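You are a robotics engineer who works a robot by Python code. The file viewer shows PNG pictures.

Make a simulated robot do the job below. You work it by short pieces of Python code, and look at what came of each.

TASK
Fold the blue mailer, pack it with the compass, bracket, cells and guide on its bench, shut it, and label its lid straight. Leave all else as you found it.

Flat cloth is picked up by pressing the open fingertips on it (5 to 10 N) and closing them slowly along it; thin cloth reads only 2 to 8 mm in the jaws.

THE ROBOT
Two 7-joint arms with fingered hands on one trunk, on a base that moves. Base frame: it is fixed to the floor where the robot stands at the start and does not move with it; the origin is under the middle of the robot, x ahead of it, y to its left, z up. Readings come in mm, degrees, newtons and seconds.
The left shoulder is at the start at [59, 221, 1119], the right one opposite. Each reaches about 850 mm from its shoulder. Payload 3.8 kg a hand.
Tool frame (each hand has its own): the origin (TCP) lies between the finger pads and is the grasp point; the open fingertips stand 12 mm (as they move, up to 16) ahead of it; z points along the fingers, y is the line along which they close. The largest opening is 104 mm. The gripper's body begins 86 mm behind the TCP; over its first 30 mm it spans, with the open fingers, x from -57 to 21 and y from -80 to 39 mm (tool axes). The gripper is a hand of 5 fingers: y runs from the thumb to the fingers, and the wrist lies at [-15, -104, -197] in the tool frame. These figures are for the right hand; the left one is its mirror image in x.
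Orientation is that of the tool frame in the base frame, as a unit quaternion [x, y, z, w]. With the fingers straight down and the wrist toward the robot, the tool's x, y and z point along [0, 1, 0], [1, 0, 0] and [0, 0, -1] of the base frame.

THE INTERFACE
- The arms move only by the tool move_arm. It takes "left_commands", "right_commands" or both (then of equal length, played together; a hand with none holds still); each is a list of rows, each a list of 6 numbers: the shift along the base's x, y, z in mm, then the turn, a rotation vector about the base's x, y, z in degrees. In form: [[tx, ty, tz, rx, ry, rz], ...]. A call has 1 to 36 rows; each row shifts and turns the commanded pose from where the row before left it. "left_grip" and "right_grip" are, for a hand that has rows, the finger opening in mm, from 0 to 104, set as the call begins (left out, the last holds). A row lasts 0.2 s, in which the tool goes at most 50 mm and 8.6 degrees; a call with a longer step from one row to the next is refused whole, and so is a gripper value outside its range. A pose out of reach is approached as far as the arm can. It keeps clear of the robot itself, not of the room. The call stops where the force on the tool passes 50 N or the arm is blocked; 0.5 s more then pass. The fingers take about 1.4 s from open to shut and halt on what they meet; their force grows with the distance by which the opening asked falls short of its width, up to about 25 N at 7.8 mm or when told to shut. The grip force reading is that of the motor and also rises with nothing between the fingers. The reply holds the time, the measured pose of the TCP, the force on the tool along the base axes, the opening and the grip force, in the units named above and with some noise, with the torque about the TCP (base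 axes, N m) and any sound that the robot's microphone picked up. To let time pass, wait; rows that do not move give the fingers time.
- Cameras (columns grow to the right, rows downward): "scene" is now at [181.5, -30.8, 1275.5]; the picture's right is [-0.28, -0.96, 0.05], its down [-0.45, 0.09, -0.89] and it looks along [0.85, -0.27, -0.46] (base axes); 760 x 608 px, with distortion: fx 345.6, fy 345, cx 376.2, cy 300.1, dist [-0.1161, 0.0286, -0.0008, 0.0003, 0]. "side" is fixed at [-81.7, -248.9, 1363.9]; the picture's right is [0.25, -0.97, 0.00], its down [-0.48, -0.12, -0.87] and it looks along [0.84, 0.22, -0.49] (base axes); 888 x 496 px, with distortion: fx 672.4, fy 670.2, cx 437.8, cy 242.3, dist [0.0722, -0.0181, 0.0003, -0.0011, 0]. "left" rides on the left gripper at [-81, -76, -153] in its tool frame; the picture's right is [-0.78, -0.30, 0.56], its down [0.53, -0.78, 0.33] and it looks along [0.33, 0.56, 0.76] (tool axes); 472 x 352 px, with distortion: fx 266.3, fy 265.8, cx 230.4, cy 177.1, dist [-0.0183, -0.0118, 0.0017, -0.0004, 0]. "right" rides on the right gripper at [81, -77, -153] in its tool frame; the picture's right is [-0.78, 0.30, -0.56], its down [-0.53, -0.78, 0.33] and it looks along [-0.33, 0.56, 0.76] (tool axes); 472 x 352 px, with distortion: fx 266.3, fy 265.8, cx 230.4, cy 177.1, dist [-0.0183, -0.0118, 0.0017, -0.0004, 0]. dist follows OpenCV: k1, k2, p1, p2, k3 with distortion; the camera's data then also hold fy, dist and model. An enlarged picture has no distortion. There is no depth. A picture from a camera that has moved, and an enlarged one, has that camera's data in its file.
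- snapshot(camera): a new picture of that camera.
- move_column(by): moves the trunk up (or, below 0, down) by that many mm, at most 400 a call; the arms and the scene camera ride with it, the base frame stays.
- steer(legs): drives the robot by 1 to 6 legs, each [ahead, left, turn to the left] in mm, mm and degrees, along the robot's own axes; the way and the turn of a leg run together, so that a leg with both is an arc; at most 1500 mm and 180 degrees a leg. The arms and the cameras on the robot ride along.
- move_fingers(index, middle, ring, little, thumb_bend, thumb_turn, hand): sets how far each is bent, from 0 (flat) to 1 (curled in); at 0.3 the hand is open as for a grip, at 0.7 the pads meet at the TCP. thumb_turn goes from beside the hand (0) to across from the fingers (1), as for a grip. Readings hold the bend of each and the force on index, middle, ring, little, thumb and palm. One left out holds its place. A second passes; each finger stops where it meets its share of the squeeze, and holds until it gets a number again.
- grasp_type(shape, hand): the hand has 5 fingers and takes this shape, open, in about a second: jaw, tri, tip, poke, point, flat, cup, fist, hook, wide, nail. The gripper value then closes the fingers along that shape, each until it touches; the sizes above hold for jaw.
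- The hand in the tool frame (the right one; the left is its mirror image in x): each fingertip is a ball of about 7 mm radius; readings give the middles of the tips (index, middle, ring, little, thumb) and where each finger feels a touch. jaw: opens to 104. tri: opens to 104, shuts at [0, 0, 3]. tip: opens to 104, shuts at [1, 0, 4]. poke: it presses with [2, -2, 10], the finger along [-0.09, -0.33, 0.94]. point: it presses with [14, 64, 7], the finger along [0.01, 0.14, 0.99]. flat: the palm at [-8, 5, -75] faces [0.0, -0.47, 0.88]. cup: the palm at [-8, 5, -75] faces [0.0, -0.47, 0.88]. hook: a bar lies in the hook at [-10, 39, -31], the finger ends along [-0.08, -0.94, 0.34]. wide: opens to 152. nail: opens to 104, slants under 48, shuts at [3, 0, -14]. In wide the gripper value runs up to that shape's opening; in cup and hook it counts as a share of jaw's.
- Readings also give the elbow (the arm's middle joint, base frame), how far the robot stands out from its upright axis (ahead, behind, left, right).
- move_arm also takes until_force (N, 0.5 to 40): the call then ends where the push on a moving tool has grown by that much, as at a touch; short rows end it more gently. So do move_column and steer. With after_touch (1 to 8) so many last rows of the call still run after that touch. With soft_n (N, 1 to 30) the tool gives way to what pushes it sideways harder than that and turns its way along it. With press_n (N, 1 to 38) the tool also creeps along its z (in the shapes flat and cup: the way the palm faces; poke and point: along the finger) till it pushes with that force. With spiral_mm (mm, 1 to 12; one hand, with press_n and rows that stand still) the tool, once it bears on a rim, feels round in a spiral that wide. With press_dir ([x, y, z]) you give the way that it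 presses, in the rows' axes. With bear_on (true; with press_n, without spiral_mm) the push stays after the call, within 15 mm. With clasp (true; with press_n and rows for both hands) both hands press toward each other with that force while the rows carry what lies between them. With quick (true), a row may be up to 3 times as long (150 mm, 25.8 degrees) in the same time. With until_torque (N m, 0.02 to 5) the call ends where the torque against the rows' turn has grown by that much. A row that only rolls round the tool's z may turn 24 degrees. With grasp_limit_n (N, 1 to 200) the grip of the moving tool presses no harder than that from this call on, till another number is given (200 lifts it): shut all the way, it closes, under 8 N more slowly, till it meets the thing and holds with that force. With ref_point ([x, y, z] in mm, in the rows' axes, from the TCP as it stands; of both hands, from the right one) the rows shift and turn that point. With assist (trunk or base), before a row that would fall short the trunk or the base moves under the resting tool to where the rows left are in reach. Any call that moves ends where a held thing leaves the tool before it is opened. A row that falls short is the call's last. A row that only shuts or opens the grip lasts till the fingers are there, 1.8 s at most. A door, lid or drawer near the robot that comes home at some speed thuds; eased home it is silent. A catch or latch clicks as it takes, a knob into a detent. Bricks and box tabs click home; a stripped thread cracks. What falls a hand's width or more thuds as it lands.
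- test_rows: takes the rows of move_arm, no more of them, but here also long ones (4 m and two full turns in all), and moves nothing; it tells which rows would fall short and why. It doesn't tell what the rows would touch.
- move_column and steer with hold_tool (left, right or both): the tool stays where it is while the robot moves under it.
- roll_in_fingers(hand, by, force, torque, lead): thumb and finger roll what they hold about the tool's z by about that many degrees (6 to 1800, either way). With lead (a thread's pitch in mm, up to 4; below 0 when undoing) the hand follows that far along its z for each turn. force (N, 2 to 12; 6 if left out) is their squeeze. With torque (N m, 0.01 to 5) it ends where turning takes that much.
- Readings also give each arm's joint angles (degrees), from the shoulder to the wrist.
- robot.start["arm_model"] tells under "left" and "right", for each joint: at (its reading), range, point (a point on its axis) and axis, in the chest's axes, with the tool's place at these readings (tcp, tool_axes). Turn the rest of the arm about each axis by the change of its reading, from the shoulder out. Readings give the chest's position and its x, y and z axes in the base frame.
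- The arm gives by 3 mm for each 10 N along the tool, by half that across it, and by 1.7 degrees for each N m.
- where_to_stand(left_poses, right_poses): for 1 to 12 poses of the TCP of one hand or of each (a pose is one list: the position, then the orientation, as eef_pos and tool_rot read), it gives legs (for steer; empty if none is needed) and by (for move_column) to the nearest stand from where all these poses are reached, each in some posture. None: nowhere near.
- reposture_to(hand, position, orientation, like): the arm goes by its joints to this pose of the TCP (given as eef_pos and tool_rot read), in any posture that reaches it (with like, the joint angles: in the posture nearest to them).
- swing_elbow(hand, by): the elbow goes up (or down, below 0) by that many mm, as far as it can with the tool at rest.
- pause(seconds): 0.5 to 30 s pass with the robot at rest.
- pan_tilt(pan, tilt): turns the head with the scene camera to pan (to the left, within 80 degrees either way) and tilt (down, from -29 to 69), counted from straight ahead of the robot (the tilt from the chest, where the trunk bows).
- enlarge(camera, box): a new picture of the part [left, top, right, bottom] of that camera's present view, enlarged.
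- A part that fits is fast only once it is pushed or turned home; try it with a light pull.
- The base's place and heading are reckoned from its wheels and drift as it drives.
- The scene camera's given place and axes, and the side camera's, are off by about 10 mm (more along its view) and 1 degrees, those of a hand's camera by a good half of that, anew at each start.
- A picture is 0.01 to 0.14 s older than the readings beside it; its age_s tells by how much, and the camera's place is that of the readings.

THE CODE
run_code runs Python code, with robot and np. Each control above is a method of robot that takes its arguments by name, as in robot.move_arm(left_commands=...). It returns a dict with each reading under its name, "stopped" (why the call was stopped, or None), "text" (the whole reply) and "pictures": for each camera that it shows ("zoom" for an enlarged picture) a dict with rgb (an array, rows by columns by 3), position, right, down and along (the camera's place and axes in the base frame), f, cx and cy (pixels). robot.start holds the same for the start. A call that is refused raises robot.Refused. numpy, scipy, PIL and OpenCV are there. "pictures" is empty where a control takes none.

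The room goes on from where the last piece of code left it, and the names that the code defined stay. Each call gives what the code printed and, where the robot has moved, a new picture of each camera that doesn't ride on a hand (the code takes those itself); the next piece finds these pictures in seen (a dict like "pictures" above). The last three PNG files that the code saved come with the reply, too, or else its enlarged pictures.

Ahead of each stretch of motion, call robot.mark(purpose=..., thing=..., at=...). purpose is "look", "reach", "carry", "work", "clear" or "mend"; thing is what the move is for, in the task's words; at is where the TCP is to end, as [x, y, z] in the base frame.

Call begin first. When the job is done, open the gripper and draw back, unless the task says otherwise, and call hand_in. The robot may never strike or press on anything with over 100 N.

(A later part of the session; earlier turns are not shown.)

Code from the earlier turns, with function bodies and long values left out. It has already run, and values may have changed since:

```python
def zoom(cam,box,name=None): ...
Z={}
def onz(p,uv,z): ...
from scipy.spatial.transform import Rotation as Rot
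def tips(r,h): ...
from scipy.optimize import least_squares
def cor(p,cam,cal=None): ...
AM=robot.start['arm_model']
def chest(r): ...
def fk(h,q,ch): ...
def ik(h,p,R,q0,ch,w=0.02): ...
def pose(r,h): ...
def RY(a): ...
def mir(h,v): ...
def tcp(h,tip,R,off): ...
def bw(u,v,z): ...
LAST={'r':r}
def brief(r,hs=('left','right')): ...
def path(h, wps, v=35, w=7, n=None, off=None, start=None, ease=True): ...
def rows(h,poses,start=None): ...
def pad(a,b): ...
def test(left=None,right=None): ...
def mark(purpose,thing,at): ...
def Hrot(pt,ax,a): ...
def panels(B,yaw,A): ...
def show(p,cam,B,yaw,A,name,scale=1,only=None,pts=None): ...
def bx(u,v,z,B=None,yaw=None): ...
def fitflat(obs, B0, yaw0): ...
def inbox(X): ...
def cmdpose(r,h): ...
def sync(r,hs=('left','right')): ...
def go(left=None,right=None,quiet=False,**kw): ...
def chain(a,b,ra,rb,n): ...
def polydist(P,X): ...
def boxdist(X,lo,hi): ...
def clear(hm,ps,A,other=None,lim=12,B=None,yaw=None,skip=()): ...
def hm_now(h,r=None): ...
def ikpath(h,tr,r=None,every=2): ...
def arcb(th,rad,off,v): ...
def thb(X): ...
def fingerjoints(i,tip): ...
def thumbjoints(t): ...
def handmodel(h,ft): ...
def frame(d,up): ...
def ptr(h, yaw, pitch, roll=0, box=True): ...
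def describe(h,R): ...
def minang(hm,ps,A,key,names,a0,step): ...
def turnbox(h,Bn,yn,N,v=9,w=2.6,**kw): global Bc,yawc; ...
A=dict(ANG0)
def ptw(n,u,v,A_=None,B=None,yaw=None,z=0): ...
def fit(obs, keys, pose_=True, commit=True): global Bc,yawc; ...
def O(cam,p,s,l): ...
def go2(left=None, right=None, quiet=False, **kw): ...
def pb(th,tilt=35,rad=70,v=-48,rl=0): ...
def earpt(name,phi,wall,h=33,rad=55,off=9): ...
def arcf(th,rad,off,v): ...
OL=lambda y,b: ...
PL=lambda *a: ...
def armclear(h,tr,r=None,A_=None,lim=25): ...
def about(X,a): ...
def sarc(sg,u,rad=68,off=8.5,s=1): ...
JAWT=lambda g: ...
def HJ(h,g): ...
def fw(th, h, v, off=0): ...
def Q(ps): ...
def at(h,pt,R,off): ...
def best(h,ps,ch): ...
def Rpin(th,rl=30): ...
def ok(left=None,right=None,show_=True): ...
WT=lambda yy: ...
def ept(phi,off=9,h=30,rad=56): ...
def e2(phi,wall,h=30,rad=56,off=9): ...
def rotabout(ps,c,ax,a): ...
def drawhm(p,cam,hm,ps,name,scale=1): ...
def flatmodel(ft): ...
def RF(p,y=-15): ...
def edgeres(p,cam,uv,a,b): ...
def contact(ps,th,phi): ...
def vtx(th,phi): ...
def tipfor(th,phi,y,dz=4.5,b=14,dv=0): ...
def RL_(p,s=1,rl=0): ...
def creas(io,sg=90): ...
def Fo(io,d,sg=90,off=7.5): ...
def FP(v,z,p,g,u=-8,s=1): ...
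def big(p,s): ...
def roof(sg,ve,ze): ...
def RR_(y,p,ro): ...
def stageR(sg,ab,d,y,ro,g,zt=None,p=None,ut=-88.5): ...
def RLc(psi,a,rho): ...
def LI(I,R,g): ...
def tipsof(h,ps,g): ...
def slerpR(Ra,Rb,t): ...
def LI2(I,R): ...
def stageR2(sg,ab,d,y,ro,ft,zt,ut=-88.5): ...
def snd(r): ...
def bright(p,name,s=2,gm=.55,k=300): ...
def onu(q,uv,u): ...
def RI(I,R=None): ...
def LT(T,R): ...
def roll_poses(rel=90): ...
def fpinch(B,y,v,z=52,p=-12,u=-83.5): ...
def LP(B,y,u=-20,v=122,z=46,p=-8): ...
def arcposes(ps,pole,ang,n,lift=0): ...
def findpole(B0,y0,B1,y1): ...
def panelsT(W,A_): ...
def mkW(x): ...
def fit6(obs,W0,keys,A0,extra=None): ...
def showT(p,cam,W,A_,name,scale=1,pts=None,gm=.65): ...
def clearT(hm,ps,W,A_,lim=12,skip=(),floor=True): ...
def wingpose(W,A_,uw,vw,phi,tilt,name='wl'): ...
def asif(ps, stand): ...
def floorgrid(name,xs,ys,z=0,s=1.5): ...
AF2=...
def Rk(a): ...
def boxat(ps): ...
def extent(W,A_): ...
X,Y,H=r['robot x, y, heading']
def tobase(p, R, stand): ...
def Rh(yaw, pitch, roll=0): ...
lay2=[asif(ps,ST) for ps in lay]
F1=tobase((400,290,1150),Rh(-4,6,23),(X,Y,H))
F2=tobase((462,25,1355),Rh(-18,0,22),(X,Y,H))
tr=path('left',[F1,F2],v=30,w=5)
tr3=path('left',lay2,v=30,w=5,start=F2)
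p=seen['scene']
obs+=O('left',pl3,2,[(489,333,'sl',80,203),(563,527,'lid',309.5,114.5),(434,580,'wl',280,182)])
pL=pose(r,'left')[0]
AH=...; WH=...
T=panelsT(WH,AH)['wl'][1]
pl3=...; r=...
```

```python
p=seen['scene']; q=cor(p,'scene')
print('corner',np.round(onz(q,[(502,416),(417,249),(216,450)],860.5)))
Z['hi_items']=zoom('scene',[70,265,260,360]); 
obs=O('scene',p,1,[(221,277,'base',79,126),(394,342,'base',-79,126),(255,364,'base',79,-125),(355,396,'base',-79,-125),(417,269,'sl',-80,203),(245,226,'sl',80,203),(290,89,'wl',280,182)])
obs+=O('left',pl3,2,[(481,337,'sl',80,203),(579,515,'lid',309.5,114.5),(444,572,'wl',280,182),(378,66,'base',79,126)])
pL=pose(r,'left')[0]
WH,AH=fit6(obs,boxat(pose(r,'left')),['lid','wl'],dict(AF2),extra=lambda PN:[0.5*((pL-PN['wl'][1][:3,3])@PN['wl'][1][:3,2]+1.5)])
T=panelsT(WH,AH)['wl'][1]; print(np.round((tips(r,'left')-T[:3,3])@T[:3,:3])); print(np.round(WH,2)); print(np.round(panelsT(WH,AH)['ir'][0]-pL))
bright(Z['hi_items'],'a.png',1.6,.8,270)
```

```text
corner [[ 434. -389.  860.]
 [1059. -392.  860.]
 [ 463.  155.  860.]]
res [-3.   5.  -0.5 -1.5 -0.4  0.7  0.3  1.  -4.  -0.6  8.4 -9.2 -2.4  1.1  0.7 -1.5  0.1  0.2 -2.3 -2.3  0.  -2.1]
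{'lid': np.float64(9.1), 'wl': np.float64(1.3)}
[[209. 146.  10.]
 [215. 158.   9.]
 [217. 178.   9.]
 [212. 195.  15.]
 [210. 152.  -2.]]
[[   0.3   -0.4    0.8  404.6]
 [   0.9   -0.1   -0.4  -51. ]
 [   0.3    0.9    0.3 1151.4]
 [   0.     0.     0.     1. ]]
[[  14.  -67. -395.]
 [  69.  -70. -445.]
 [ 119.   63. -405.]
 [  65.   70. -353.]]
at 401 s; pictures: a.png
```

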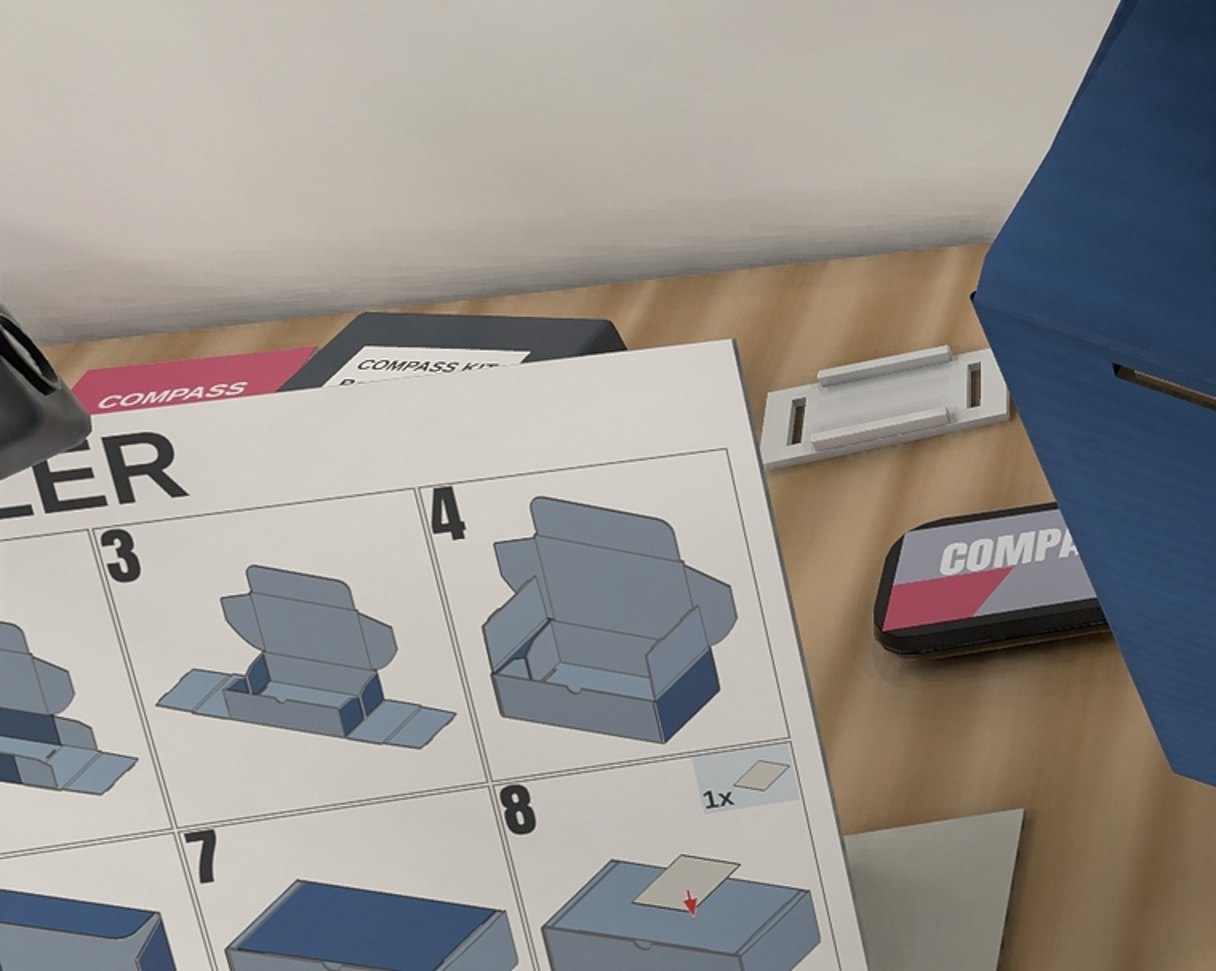

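```python
Hg=np.eye(4); Hg[:3,3],Hg[:3,:3]=pose(r,'left'); REL=np.linalg.inv(Hg)@WH
lay=[(np.array([640,-88,1328.]),Rh(-21,-12,20)),(np.array([620,-82,1262.]),Rh(-22,-18,15)),(np.array([585,-62,1165.]),Rh(-22,-12,8)),(np.array([566,-52,1070.]),Rh(-22,-2,1))]
tr=path('left',lay,v=22,w=4)
for ps in tr[:12:2]: print(np.round(ps[0]),extent(boxat(ps),AH),clearT(hm_now('right')[0],pose(r,'right'),boxat(ps),AH,90))
END=(np.array([559,-49,1003.]),Rh(-22,5,-4))
if ok(left=tr+path('left',[END],start=tr[-1],v=15)):
    mark('mend','mailer',END[0])
    r=go(left=tr); snd(r); print(r['left_joint angles'])
pl3=robot.snapshot(camera='left')['pictures']['left']; show(pl3,'left',None,0,A,'b.png',2)
pr3=robot.snapshot(camera='right')['pictures']['right']; show(pr3,'right',None,0,A,'c.png',2)
```

```text
[ 487.  -45. 1355.] (array([ 335., -175.,  911.]), array([ 738.,   33., 1408.])) 
[ 527.  -56. 1354.] (array([ 376., -186.,  912.]), array([ 781.,   21., 1408.])) 
[ 569.  -68. 1352.] (array([ 422., -198.,  913.]), array([ 828.,    5., 1408.])) 
[ 610.  -80. 1346.] (array([ 468., -211.,  914.]), array([ 876.,  -15., 1404.])) 
[ 640.  -88. 1326.] (array([ 504., -226.,  913.]), array([ 914.,  -42., 1389.])) 
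[ 627.  -84. 1284.] (array([ 496., -248.,  890.]), array([ 905.,  -44., 1351.])) 
28 rows: left hand would fall short: row 8, 9, 10, 11, 12, 13, 14, 16, 17 (row 8: joint 1, 5 at its end (1 is at the shoulder); short by 20.0 mm and 3.0 degrees; another posture of the arm reaches the last pose; with assist the robot looks for a place from which the rows are in reach)
at 401 s; pictures: scene, side, b.png, c.png
```

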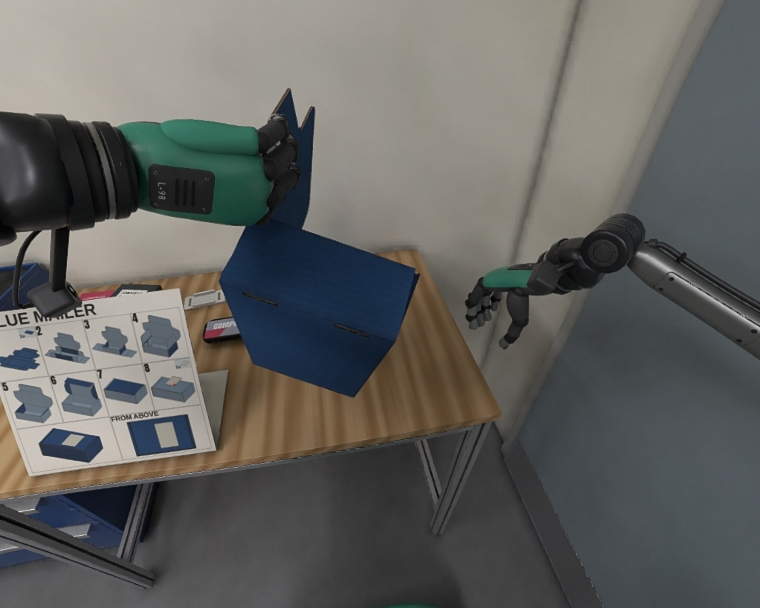

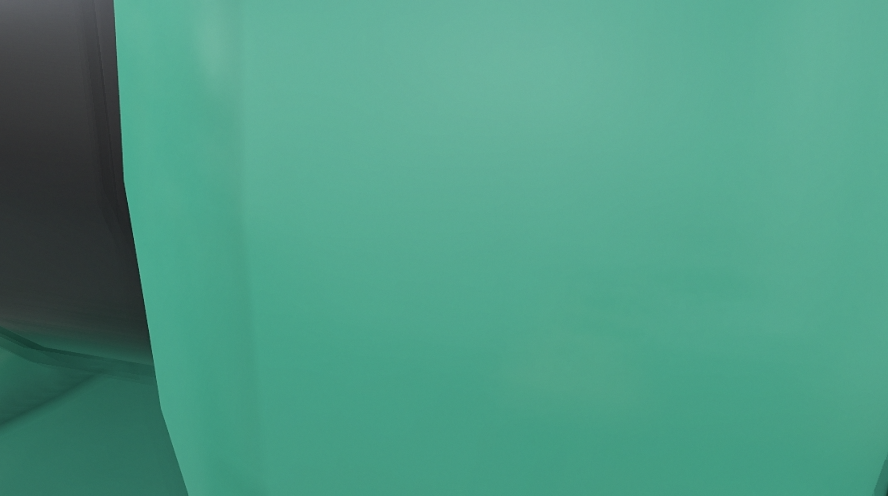

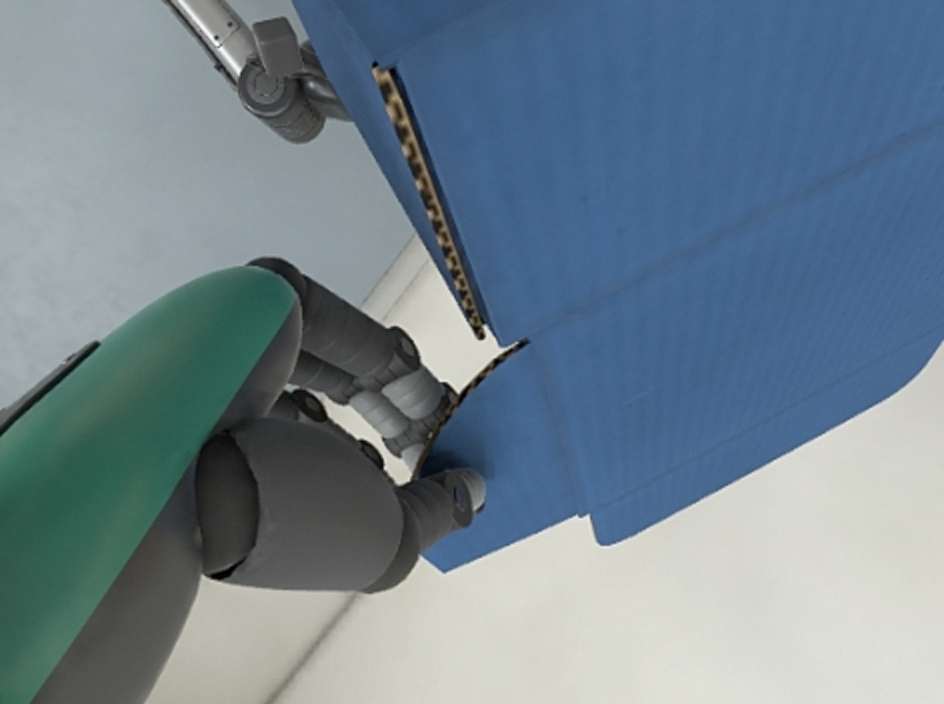

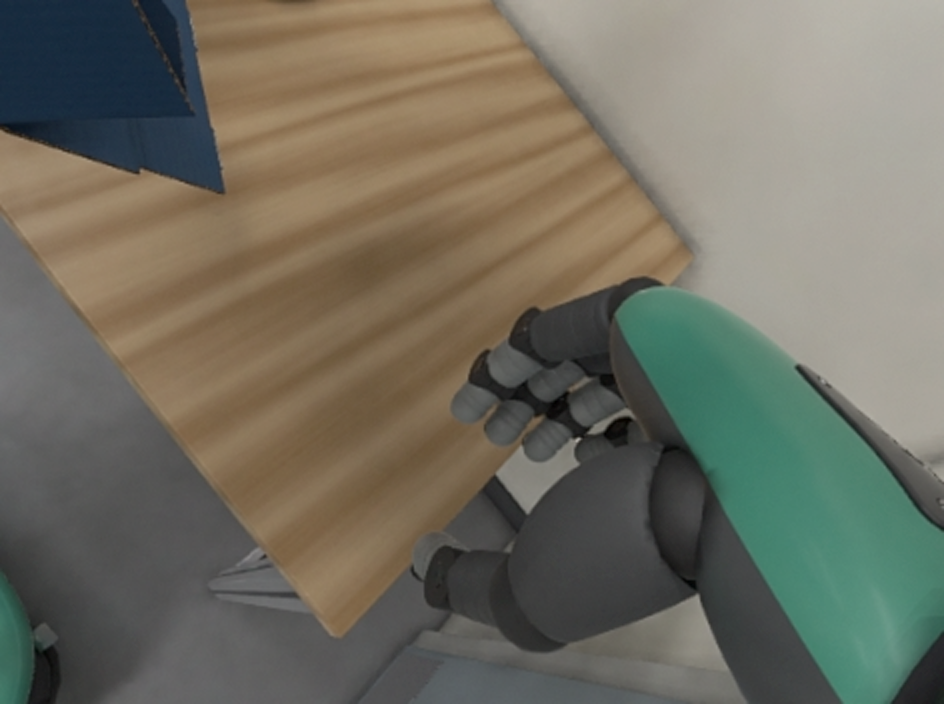

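```python
cands={
'a':[((590,-55,1330),(-18,-8,20)),((600,-58,1265),(-19,-14,16)),((578,-52,1165),(-21,-10,9)),((566,-50,1070),(-22,-2,1))],
'b':[((600,-40,1330),(-15,-8,18)),((610,-45,1265),(-16,-12,13)),((582,-45,1165),(-19,-9,7)),((566,-48,1070),(-22,-2,1))],
'c':[((560,-55,1330),(-18,-8,20)),((585,-60,1270),(-20,-15,17)),((575,-55,1170),(-22,-10,13)),((564,-50,1070),(-22,0,6))]}
TR={}
for k,c in cands.items():
    TR[k]=path('left',[(np.array(p_,float),Rh(*a)) for p_,a in c],v=22,w=4)
    print(k,end=' '); ok(left=TR[k]+path('left',[END],start=TR[k][-1],v=15))
```

```text
a 25 rows: left hand would fall short: row 6, 7, 8, 9, 10, 11, 12, 13, 14, 15, 16, 17 (row 6: joint 1, 5 at its end (1 is at the shoulder); short by 10.0 mm and 2.0 degrees; another posture of the arm reaches the last pose; with assist the robot looks for a place from which the rows are in reach)
b 26 rows: left hand would fall short: row 7, 8, 9, 10, 11, 12, 13, 14, 15, 16, 17, 18, 20 (row 7: joint 1, 5 at its end (1 is at the shoulder); short by 22.0 mm and 4.0 degrees; another posture of the arm reaches the last pose; with assist the robot looks for a place from which the rows are in reach)
c 24 rows: left hand would fall short: row 5, 6, 7, 8, 9, 10, 11, 12, 13, 14, 15, 17, 19, 20, 21, 22, 23 (row 5: joint 1, 5 at its end (1 is at the shoulder); short by 15.0 mm and 2.0 degrees; another posture of the arm reaches the last pose; with assist the robot looks for a place from which the rows are in reach)
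at 401 s; pictures: scene, side
```

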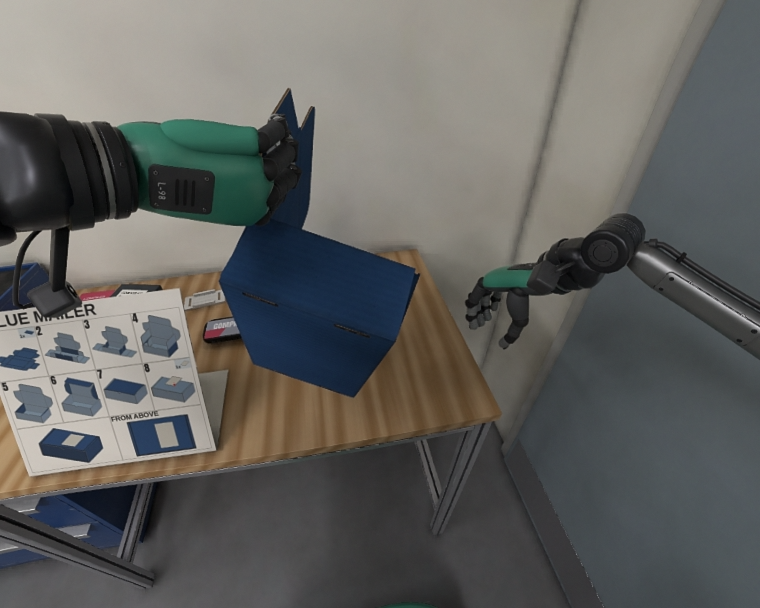

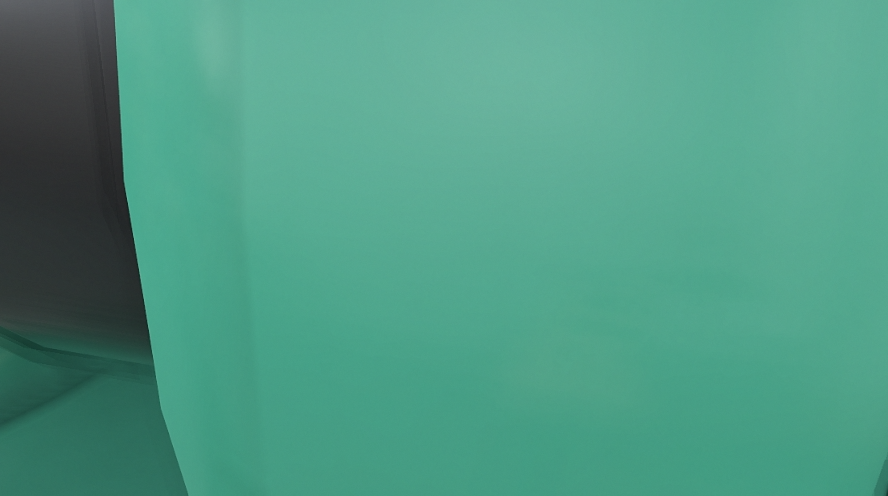

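```python
r=LAST['r']; ch=chest(r)
def selfmotion(h,ps,q0,ch,dz=-20,n=25):
    lo,hi=np.array(AM[h]['range']).T; q=np.array(q0,float); out=[]
    for k in range(n):
        zt=fk(h,q,ch)[2][3][2]+dz
        def f(x):
            p_,R_,J,_=fk(h,x,ch); return np.r_[p_-ps[0],np.degrees(Rot.from_matrix(R_@ps[1].T).as_rotvec())*3,0.3*(J[3][2]-zt),0.005*(x-q)]
        s=least_squares(f,np.clip(q,lo+1.1,hi-1.1),bounds=(lo+1,hi-1)); 
        if np.linalg.norm(s.x-q)<.3: break
        q=s.x; out.append(q); 
        if k%2==0: print(np.round(q),np.round(fk(h,q,ch)[2][3]),round(np.linalg.norm(s.fun[:6]),1))
    return out
qs=selfmotion('left',pose(r,'left'),r['left_joint angles'],ch,n=20)
for idx in (6,10,14):
    if idx<len(qs):
        print('from',np.round(qs[idx])); ikpath('left',tr+[END],r={**r,'left_joint angles':qs[idx]},every=5)
```

```text
[ -55.  119.   70.  133. -124.   18.  127.] [ 168.  398. 1413.] 0.0
[ -65.  117.   81.  133. -120.   22.  120.] [ 174.  401. 1390.] 0.8
at 401 s; pictures: none, as the robot has not moved
```

```python
X,Y,H=r['robot x, y, heading']
chN=(np.array([X+20,Y+1,1127.]),RY(9.8))
def chat(t,dx=0): return (ch[0]+(chN[0]-ch[0])*t+[dx,0,0],slerpR(ch[1],chN[1],t))
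def trace(h,seq,q):
    for ps,c in seq:
        q,ep,er=ik(h,ps[0],ps[1],q,c); print('   ',np.round(ps[0]),np.round(q),round(ep,1),round(er,1))
    return q
q0=np.array(r['left_joint angles'])
for dx,x1,yw,pt,ro in [(0,560,-18,-8,20),(80,580,-18,-12,20),(80,580,-25,-14,18),(80,580,-30,-14,22),(60,570,-25,-14,12)]:
    print(dx,x1,yw,pt,ro)
    seq=[((np.array([478+dx+(x1-478-dx)*t,-43-10*t,1355-15*t]),Rh(-18+(yw+18)*t,pt*t,22+(ro-22)*t)),chat(0,dx)) for t in (.5,1)]
    seq+=[((np.array([x1,-53,1340-200*t]),Rh(yw,pt,ro)),chat(t,dx)) for t in (.5,1)]
    seq+=[((np.array([x1-15*t,-50,1140-137*t]),Rh(yw,pt+(5-pt)*t,ro+(-4-ro)*t)),chat(1,dx)) for t in (.33,.66,1)]
    trace('left',seq,q0)
```

```text
0 560 -18 -8 20
    [ 519.  -48. 1348.] [ -63.  122.   72.  126. -142.   13.  139.] 0.0 0.0
    [ 560  -53 1340] [ -63.  128.   68.  117. -161.    8.  155.] 2.5 2.5
    [ 560.  -53. 1240.] [ -63.  124.   74.  122. -161.   12.  153.] 0.8 0.8
    [ 560  -53 1140] [ -60.  122.   77.  127. -161.   15.  152.] 0.0 0.0
    [ 555.  -50. 1095.] [ -63.  120.   75.  127. -161.   11.  157.] 3.7 3.7
    [ 550.  -50. 1050.] [ -63.  120.   70.  126. -161.    8.  164.] 8.5 8.3
    [ 545  -50 1003] [ -63.  121.   65.  125. -159.    4.  169.] 14.5 13.3
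80 580 -18 -12 20
    [ 569.  -48. 1348.] [ -63.  119.   72.  132. -154.   16.  148.] 0.0 0.0
    [ 580  -53 1340] [ -63.  120.   71.  130. -161.   14.  152.] 5.1 4.9
    [ 580.  -53. 1240.] [ -63.  118.   76.  135. -161.   18.  150.] 3.7 3.6
    [ 580  -53 1140] [ -63.  116.   81.  139. -161.   22.  149.] 2.6 2.5
    [ 575.  -50. 1095.] [ -63.  114.   76.  139. -161.   17.  156.] 6.1 5.7
    [ 570.  -50. 1050.] [ -63.  113.   71.  139. -161.   13.  162.] 10.4 9.4
    [ 565  -50 1003] [ -63.  113.   66.  137. -161.    9.  169.] 15.6 13.4
80 580 -25 -14 18
    [ 569.  -48. 1348.] [ -63.  118.   71.  131. -157.   10.  149.] 0.0 0.0
    [ 580  -53 1340] [ -63.  118.   69.  126. -161.    1.  150.] 6.5 6.3
    [ 580.  -53. 1240.] [ -63.  115.   74.  131. -161.    4.  148.] 4.7 4.7
    [ 580  -53 1140] [ -63.  113.   79.  136. -161.    7.  147.] 3.4 3.5
    [ 575.  -50. 1095.] [ -63.  112.   74.  136. -161.    3.  153.] 5.7 5.6
    [ 570.  -50. 1050.] [-48. 119.  46. 136. -71. -22.  67.] 0.0 0.0
    [ 565  -50 1003] [-55. 120.  45. 135. -75. -25.  75.] 0.0 0.0
80 580 -30 -14 22
    [ 569.  -48. 1348.] [ -62.  118.   70.  130. -140.    7.  132.] 0.0 0.0
    [ 580  -53 1340] [ -63.  119.   64.  125. -107.   -8.   90.] 0.0 0.0
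    [ 580.  -53. 1240.] [-63. 116.  71. 129. -94.  -4.  75.] 0.0 0.0
    [ 580  -53 1140] [-46. 116.  59. 134. -73.  -8.  58.] 0.0 0.0
    [ 575.  -50. 1095.] [-48. 116.  53. 134. -91. -12.  80.] 0.0 0.0
    [ 570.  -50. 1050.] [-52. 117.  49. 133. -95. -17.  89.] 0.0 0.0
    [ 565  -50 1003] [-57. 118.  47. 132. -95. -22.  95.] 0.0 0.0
60 570 -25 -14 12
    [ 554.  -48. 1348.] [ -63.  118.   71.  130. -161.    8.  156.] 1.0 0.9
    [ 570  -53 1340] [-63. 122.  61. 124. -81. -16.  72.] 0.0 0.0
    [ 570.  -53. 1240.] [-56. 119.  60. 129. -72. -16.  62.] 0.0 0.0
    [ 570  -53 1140] [-48. 118.  58. 134. -64. -17.  54.] 0.0 0.0
    [ 565.  -50. 1095.] [-54. 116.  58. 134. -70. -17.  62.] 0.0 0.0
    [ 560.  -50. 1050.] [-59. 116.  57. 134. -74. -18.  69.] 0.0 0.0
    [ 555  -50 1003] [-63. 118.  53. 133. -76. -21.  75.] 0.0 0.0
at 401 s; pictures: none, as the robot has not moved
```

```python
cands={
'd':[((540,-58,1350),(-29,-3,17)),((600,-72,1320),(-30,-12,15)),((600,-72,1262),(-30,-15,12)),((582,-68,1165),(-30,-10,7)),((575,-66,1070),(-29,-2,1)),((570,-64,1003),(-28,5,-4))],
'e':[((540,-58,1350),(-26,-2,12)),((600,-72,1320),(-27,-10,10)),((600,-72,1262),(-27,-13,8)),((582,-68,1165),(-27,-8,4)),((575,-66,1070),(-27,0,0)),((570,-64,1003),(-27,8,-4))],
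'f':[((540,-58,1350),(-33,0,20)),((600,-80,1320),(-34,-10,18)),((600,-80,1262),(-33,-13,14)),((582,-72,1165),(-31,-8,8)),((575,-66,1070),(-29,2,2)),((570,-64,1003),(-27,12,-3))]}
for k,c in cands.items():
    TR[k]=path('left',[(np.array(p_,float),Rh(*a)) for p_,a in c],v=20,w=3.5)
    print(k,end=' '); ok(left=TR[k]); ikpath('left',TR[k],every=5)
```

```text
d 25 rows: left hand would fall short: row 13, 14, 15, 16, 17, 18, 19, 20, 21, 22, 23, 24, 25 (row 13: joint 1, 2 at its end (1 is at the shoulder); short by 11.0 mm and 1.0 degrees; another posture of the arm reaches the last pose; with assist the robot looks for a place from which the rows are in reach)
   0 [ -46.  121.   60.  131. -127.   12.  133.] 0.0 elb [ 163.  391. 1437.]
   5 [ -54.  133.   54.  108. -126.  -17.  127.] 0.0 elb [ 215.  351. 1440.]
   10 [-63. 144.  43.  99. -99. -39.  96.] 5.5 elb [ 260.  310. 1420.]
   11 [-63. 144.  41. 100. -98. -39.  95.] 11.9 elb [ 259.  310. 1419.]
   12 [-63. 144.  40. 101. -97. -40.  94.] 16.6 elb [ 259.  311. 1418.]
   13 [-63. 144.  38. 102. -97. -40.  95.] 20.7 elb [ 259.  311. 1418.]
   14 [-63. 144.  36. 103. -96. -40.  95.] 24.9 elb [ 259.  312. 1417.]
   15 [-63. 144.  35. 104. -96. -39.  95.] 30.3 elb [ 259.  312. 1416.]
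   16 [-63. 144.  34. 105. -95. -39.  96.] 36.9 elb [ 259.  313. 1416.]
   17 [-63. 144.  33. 106. -95. -38.  97.] 44.1 elb [ 259.  313. 1416.]
   18 [-63. 144.  32. 106. -94. -36.  99.] 51.8 elb [ 259.  314. 1415.]
   19 [-63. 144.  31. 107. -94. -35. 100.] 60.0 elb [ 259.  314. 1415.]
   20 [-63. 144.  30. 107. -94. -34. 102.] 68.7 elb [ 258.  314. 1415.]
   21 [-63. 144.  29. 108. -94. -33. 103.] 77.7 elb [ 258.  315. 1414.]
   22 [-63. 144.  28. 109. -93. -32. 105.] 87.2 elb [ 258.  315. 1414.]
   23 [-63. 144.  28. 109. -93. -31. 106.] 95.6 elb [ 258.  315. 1414.]
   24 [-63. 144.  27. 109. -92. -31. 107.] 100.2 elb [ 258.  315. 1414.]
e 25 rows: left hand would fall short: row 13, 14, 15, 16, 17, 18, 19, 20, 21, 22, 23, 24, 25 (row 13: joint 1, 2 at its end (1 is at the shoulder); short by 7.0 mm and 0.0 degrees; another posture of the arm reaches the last pose; with assist the robot looks for a place from which the rows are in reach)
   0 [ -47.  121.   61.  131. -128.   12.  134.] 0.0 elb [ 164.  392. 1433.]
   5 [ -62.  130.   63.  110. -126.  -11.  129.] 0.0 elb [ 218.  361. 1414.]
   10 [-63. 144.  44. 100. -94. -38.  95.] 4.2 elb [ 260.  310. 1420.]
   11 [-63. 144.  42. 101. -93. -39.  94.] 10.6 elb [ 259.  310. 1419.]
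   12 [-63. 144.  40. 102. -92. -39.  94.] 15.4 elb [ 259.  311. 1418.]
   13 [-63. 144.  38. 103. -91. -40.  94.] 19.5 elb [ 259.  311. 1418.]
   14 [-63. 144.  37. 104. -91. -39.  94.] 23.8 elb [ 259.  312. 1417.]
   15 [-63. 144.  35. 105. -91. -39.  95.] 29.0 elb [ 259.  312. 1417.]
   16 [-63. 144.  34. 106. -91. -38.  95.] 35.5 elb [ 259.  313. 1416.]
   17 [-63. 144.  33. 107. -91. -37.  97.] 42.7 elb [ 259.  313. 1416.]
   18 [-63. 144.  32. 107. -91. -36.  98.] 50.4 elb [ 259.  313. 1415.]
   19 [-63. 144.  31. 108. -91. -35. 100.] 58.5 elb [ 259.  314. 1415.]
   20 [-63. 144.  30. 108. -91. -33. 101.] 67.1 elb [ 259.  314. 1415.]
   21 [-63. 144.  30. 108. -91. -32. 103.] 76.1 elb [ 258.  314. 1414.]
   22 [-63. 144.  29. 109. -91. -31. 105.] 85.4 elb [ 258.  315. 1414.]
   23 [-63. 144.  28. 109. -91. -30. 107.] 93.8 elb [ 258.  315. 1414.]
   24 [-63. 144.  28. 109. -91. -29. 108.] 98.3 elb [ 258.  315. 1414.]
f 26 rows: left hand would fall short: row 14, 15, 16, 17, 18, 19, 20, 21, 22, 23, 24, 25 (row 14: joint 1, 2 at its end (1 is at the shoulder); short by 16.0 mm and 1.0 degrees; another posture of the arm reaches the last pose; with assist the robot looks for a place from which the rows are in reach)
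   0 [ -44.  121.   58.  131. -126.   11.  132.] 0.0 elb [ 160.  391. 1440.]
   5 [ -39.  140.   40.  108. -129.  -24.  139.] 0.0 elb [ 196.  328. 1495.]
   10 [ -63.  144.   47.   96. -111.  -35.  107.] 0.2 elb [ 260.  309. 1421.]
   11 [ -63.  144.   45.   97. -107.  -36.  103.] 7.5 elb [ 260.  309. 1420.]
   12 [ -63.  144.   43.   99. -104.  -36.  100.] 13.6 elb [ 260.  310. 1420.]
   13 [ -63.  144.   41.  100. -102.  -37.   99.] 17.9 elb [ 259.  310. 1419.]
   14 [ -63.  144.   39.  102. -100.  -37.   98.] 21.5 elb [ 259.  311. 1418.]
   15 [-63. 144.  37. 103. -99. -38.  98.] 25.3 elb [ 259.  312. 1417.]
   16 [-63. 144.  36. 104. -98. -37.  98.] 30.1 elb [ 259.  312. 1417.]
   17 [-63. 144.  35. 105. -97. -36.  99.] 36.2 elb [ 259.  313. 1416.]
   18 [-63. 144.  34. 105. -97. -35. 100.] 42.7 elb [ 259.  313. 1416.]
   19 [-63. 144.  33. 106. -96. -34. 101.] 49.8 elb [ 259.  313. 1416.]
   20 [-63. 144.  32. 107. -96. -33. 103.] 57.5 elb [ 259.  314. 1415.]
   21 [-63. 144.  31. 107. -95. -31. 104.] 65.7 elb [ 259.  314. 1415.]
   22 [-63. 144.  30. 108. -94. -30. 106.] 74.4 elb [ 258.  314. 1415.]
   23 [-63. 144.  29. 108. -94. -29. 108.] 83.6 elb [ 258.  314. 1414.]
   24 [-63. 144.  29. 109. -93. -27. 110.] 91.6 elb [ 258.  315. 1414.]
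   25 [-63. 144.  29. 109. -93. -27. 111.] 95.9 elb [ 258.  315. 1414.]
at 401 s; pictures: scene, side
```

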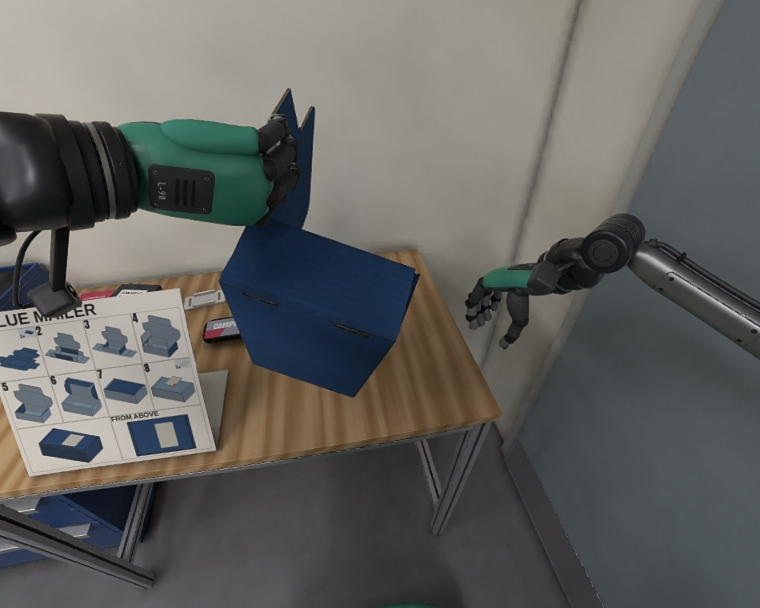

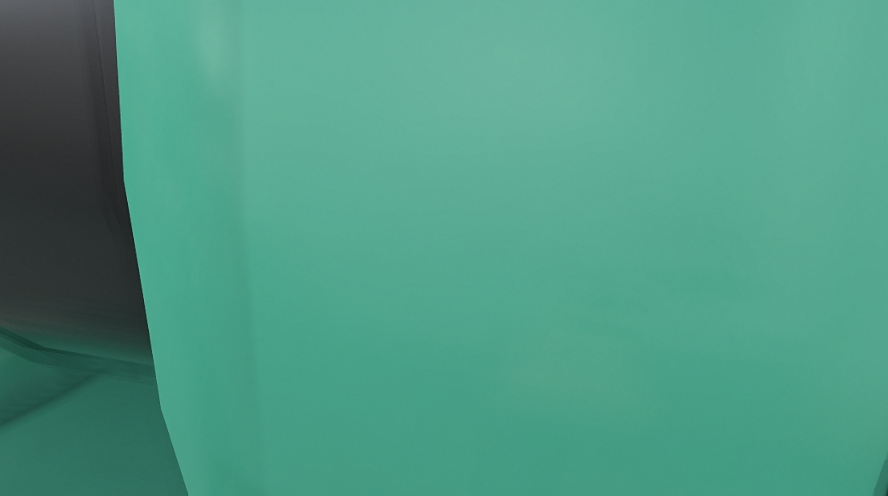

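```python
import inspect
r=LAST['r']; brief(r); print(r.keys())
ps=robot.snapshot(camera='scene')['pictures']['scene']; pr=robot.snapshot(camera='right')['pictures']['right']; pl=robot.snapshot(camera='left')['pictures']['left']
W=boxat(pose(r,'left'))
showT(ps,'scene',W,AH,'a.png',1.5); showT(pr,'right',W,AH,'b.png',2); showT(pl,'left',W,AH,'c.png',2)
print(extent(W,AH))
for k,v in TR.items(): print(k,len(v),v[0][0].round(),v[-1][0].round())
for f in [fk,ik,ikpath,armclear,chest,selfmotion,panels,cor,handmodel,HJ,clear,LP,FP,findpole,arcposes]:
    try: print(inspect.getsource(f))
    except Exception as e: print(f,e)
```

```text
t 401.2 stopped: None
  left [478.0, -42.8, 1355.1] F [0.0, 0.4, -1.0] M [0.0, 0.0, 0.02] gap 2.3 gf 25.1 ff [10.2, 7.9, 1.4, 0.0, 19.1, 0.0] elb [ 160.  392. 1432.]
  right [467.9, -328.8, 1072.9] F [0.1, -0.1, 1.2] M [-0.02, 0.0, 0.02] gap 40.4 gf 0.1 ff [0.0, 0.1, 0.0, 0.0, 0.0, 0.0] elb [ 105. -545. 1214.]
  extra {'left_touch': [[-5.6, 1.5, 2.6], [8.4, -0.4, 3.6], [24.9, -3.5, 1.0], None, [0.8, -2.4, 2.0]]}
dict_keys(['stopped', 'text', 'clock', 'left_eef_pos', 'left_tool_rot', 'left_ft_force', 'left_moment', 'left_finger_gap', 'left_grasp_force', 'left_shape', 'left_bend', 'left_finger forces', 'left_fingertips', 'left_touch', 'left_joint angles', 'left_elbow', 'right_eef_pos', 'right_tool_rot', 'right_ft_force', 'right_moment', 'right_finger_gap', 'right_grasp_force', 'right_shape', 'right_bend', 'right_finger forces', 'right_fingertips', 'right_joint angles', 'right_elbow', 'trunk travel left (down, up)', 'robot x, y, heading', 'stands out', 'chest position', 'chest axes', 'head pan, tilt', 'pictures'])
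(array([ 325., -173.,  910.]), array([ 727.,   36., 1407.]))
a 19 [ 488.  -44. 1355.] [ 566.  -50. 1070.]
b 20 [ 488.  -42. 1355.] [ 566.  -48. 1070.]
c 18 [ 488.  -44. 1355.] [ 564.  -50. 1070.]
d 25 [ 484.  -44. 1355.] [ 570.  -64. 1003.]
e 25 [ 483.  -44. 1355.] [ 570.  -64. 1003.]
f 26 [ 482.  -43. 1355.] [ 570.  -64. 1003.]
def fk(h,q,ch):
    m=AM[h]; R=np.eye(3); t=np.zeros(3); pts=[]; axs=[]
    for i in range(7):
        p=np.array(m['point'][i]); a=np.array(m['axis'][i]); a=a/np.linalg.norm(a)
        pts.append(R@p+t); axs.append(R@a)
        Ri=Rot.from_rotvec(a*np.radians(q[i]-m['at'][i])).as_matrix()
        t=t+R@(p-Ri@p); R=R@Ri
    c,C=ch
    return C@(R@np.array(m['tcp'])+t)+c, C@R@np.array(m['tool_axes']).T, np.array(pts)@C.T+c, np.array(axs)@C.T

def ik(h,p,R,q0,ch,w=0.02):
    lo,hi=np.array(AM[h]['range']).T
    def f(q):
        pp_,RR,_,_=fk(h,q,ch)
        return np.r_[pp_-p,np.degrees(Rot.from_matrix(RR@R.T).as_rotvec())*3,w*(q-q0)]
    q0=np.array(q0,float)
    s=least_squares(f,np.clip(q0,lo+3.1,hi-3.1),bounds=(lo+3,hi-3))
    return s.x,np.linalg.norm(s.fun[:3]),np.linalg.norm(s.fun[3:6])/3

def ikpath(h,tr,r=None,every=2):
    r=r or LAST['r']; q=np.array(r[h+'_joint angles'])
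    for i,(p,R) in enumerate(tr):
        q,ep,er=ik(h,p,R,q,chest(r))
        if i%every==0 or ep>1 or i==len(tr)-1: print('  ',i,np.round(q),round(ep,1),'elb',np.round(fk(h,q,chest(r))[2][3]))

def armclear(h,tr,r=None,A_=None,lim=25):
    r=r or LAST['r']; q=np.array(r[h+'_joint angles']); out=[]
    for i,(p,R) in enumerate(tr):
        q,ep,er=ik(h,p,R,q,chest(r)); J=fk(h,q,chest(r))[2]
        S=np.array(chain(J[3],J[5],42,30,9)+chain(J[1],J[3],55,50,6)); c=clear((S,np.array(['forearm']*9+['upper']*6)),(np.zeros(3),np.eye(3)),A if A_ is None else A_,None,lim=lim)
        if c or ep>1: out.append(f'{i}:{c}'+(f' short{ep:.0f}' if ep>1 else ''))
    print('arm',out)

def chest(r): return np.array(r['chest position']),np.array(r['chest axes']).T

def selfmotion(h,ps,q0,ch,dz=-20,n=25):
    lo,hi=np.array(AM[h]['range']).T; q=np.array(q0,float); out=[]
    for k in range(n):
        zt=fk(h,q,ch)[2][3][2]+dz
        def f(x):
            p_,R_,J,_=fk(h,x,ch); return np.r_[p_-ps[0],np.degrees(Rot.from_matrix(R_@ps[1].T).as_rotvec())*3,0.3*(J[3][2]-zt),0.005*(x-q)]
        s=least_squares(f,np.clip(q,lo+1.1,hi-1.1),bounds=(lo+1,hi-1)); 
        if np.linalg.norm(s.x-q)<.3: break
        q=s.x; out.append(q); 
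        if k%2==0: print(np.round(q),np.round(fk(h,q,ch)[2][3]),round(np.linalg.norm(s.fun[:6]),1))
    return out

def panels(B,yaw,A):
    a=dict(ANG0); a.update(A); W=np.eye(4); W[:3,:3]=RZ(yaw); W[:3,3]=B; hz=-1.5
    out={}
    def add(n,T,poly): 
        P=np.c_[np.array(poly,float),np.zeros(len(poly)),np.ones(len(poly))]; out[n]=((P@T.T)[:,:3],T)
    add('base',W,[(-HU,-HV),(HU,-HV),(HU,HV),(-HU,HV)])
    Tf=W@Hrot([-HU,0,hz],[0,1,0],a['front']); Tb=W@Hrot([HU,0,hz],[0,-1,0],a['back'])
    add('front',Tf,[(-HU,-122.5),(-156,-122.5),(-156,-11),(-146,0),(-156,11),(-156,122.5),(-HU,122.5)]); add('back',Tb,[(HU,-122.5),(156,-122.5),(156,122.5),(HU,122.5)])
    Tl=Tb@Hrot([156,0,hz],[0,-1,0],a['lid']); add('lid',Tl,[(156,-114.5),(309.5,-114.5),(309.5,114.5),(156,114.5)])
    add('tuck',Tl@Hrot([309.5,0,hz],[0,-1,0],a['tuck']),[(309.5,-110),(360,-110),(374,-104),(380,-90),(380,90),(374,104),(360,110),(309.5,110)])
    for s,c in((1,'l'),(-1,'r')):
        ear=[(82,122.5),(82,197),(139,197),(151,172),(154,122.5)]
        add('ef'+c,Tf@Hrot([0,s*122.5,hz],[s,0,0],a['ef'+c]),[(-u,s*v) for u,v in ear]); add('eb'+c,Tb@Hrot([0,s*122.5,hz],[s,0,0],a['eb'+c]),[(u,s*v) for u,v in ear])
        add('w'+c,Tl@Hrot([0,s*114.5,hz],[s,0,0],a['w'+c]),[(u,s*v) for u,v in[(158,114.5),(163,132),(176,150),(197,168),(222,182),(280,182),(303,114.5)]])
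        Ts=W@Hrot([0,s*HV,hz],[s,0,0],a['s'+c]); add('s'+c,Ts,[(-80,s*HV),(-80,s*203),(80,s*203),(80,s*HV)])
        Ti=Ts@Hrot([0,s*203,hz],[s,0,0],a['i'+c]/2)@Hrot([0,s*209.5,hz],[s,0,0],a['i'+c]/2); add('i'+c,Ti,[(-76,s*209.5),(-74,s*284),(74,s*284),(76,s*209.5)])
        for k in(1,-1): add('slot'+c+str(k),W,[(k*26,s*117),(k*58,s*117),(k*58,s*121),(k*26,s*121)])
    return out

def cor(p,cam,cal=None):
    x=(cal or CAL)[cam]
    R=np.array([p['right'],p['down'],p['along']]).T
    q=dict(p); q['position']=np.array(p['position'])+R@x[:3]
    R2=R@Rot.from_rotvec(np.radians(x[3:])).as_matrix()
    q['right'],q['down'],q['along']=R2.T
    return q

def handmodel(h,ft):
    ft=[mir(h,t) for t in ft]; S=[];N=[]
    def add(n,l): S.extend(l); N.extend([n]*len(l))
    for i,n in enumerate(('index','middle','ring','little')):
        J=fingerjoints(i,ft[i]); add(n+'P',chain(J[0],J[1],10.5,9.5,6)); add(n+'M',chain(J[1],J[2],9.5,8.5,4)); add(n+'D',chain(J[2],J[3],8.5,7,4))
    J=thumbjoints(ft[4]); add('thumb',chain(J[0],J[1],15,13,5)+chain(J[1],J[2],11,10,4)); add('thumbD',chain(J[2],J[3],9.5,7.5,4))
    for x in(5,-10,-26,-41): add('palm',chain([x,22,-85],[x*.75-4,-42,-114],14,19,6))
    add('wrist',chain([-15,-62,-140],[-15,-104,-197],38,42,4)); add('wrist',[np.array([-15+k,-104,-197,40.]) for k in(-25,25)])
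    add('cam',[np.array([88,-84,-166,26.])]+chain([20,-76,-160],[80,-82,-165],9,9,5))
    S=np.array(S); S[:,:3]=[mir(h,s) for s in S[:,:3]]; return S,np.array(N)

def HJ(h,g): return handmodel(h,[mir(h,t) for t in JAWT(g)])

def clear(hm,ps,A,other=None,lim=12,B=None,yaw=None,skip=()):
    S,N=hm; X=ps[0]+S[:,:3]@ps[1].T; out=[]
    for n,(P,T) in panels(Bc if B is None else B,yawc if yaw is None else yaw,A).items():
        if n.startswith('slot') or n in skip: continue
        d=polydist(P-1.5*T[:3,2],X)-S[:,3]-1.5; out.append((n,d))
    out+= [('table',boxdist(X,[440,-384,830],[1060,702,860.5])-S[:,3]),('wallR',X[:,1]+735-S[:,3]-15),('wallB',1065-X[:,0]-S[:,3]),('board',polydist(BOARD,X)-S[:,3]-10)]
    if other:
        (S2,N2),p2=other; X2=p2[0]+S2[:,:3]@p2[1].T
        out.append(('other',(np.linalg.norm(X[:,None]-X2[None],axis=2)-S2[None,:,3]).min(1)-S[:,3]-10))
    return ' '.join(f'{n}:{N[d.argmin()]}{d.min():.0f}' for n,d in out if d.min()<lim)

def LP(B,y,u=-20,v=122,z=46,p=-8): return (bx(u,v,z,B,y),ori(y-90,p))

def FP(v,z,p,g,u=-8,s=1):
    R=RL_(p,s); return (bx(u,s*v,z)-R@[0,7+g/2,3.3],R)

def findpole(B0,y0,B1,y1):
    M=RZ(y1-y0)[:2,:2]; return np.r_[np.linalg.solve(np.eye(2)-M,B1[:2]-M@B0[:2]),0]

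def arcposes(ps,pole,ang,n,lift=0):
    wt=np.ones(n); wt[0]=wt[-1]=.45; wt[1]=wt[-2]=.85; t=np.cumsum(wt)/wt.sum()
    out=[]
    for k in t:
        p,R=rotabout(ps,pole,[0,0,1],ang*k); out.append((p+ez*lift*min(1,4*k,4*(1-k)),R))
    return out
at 401 s; pictures: a.png, b.png, c.png
```

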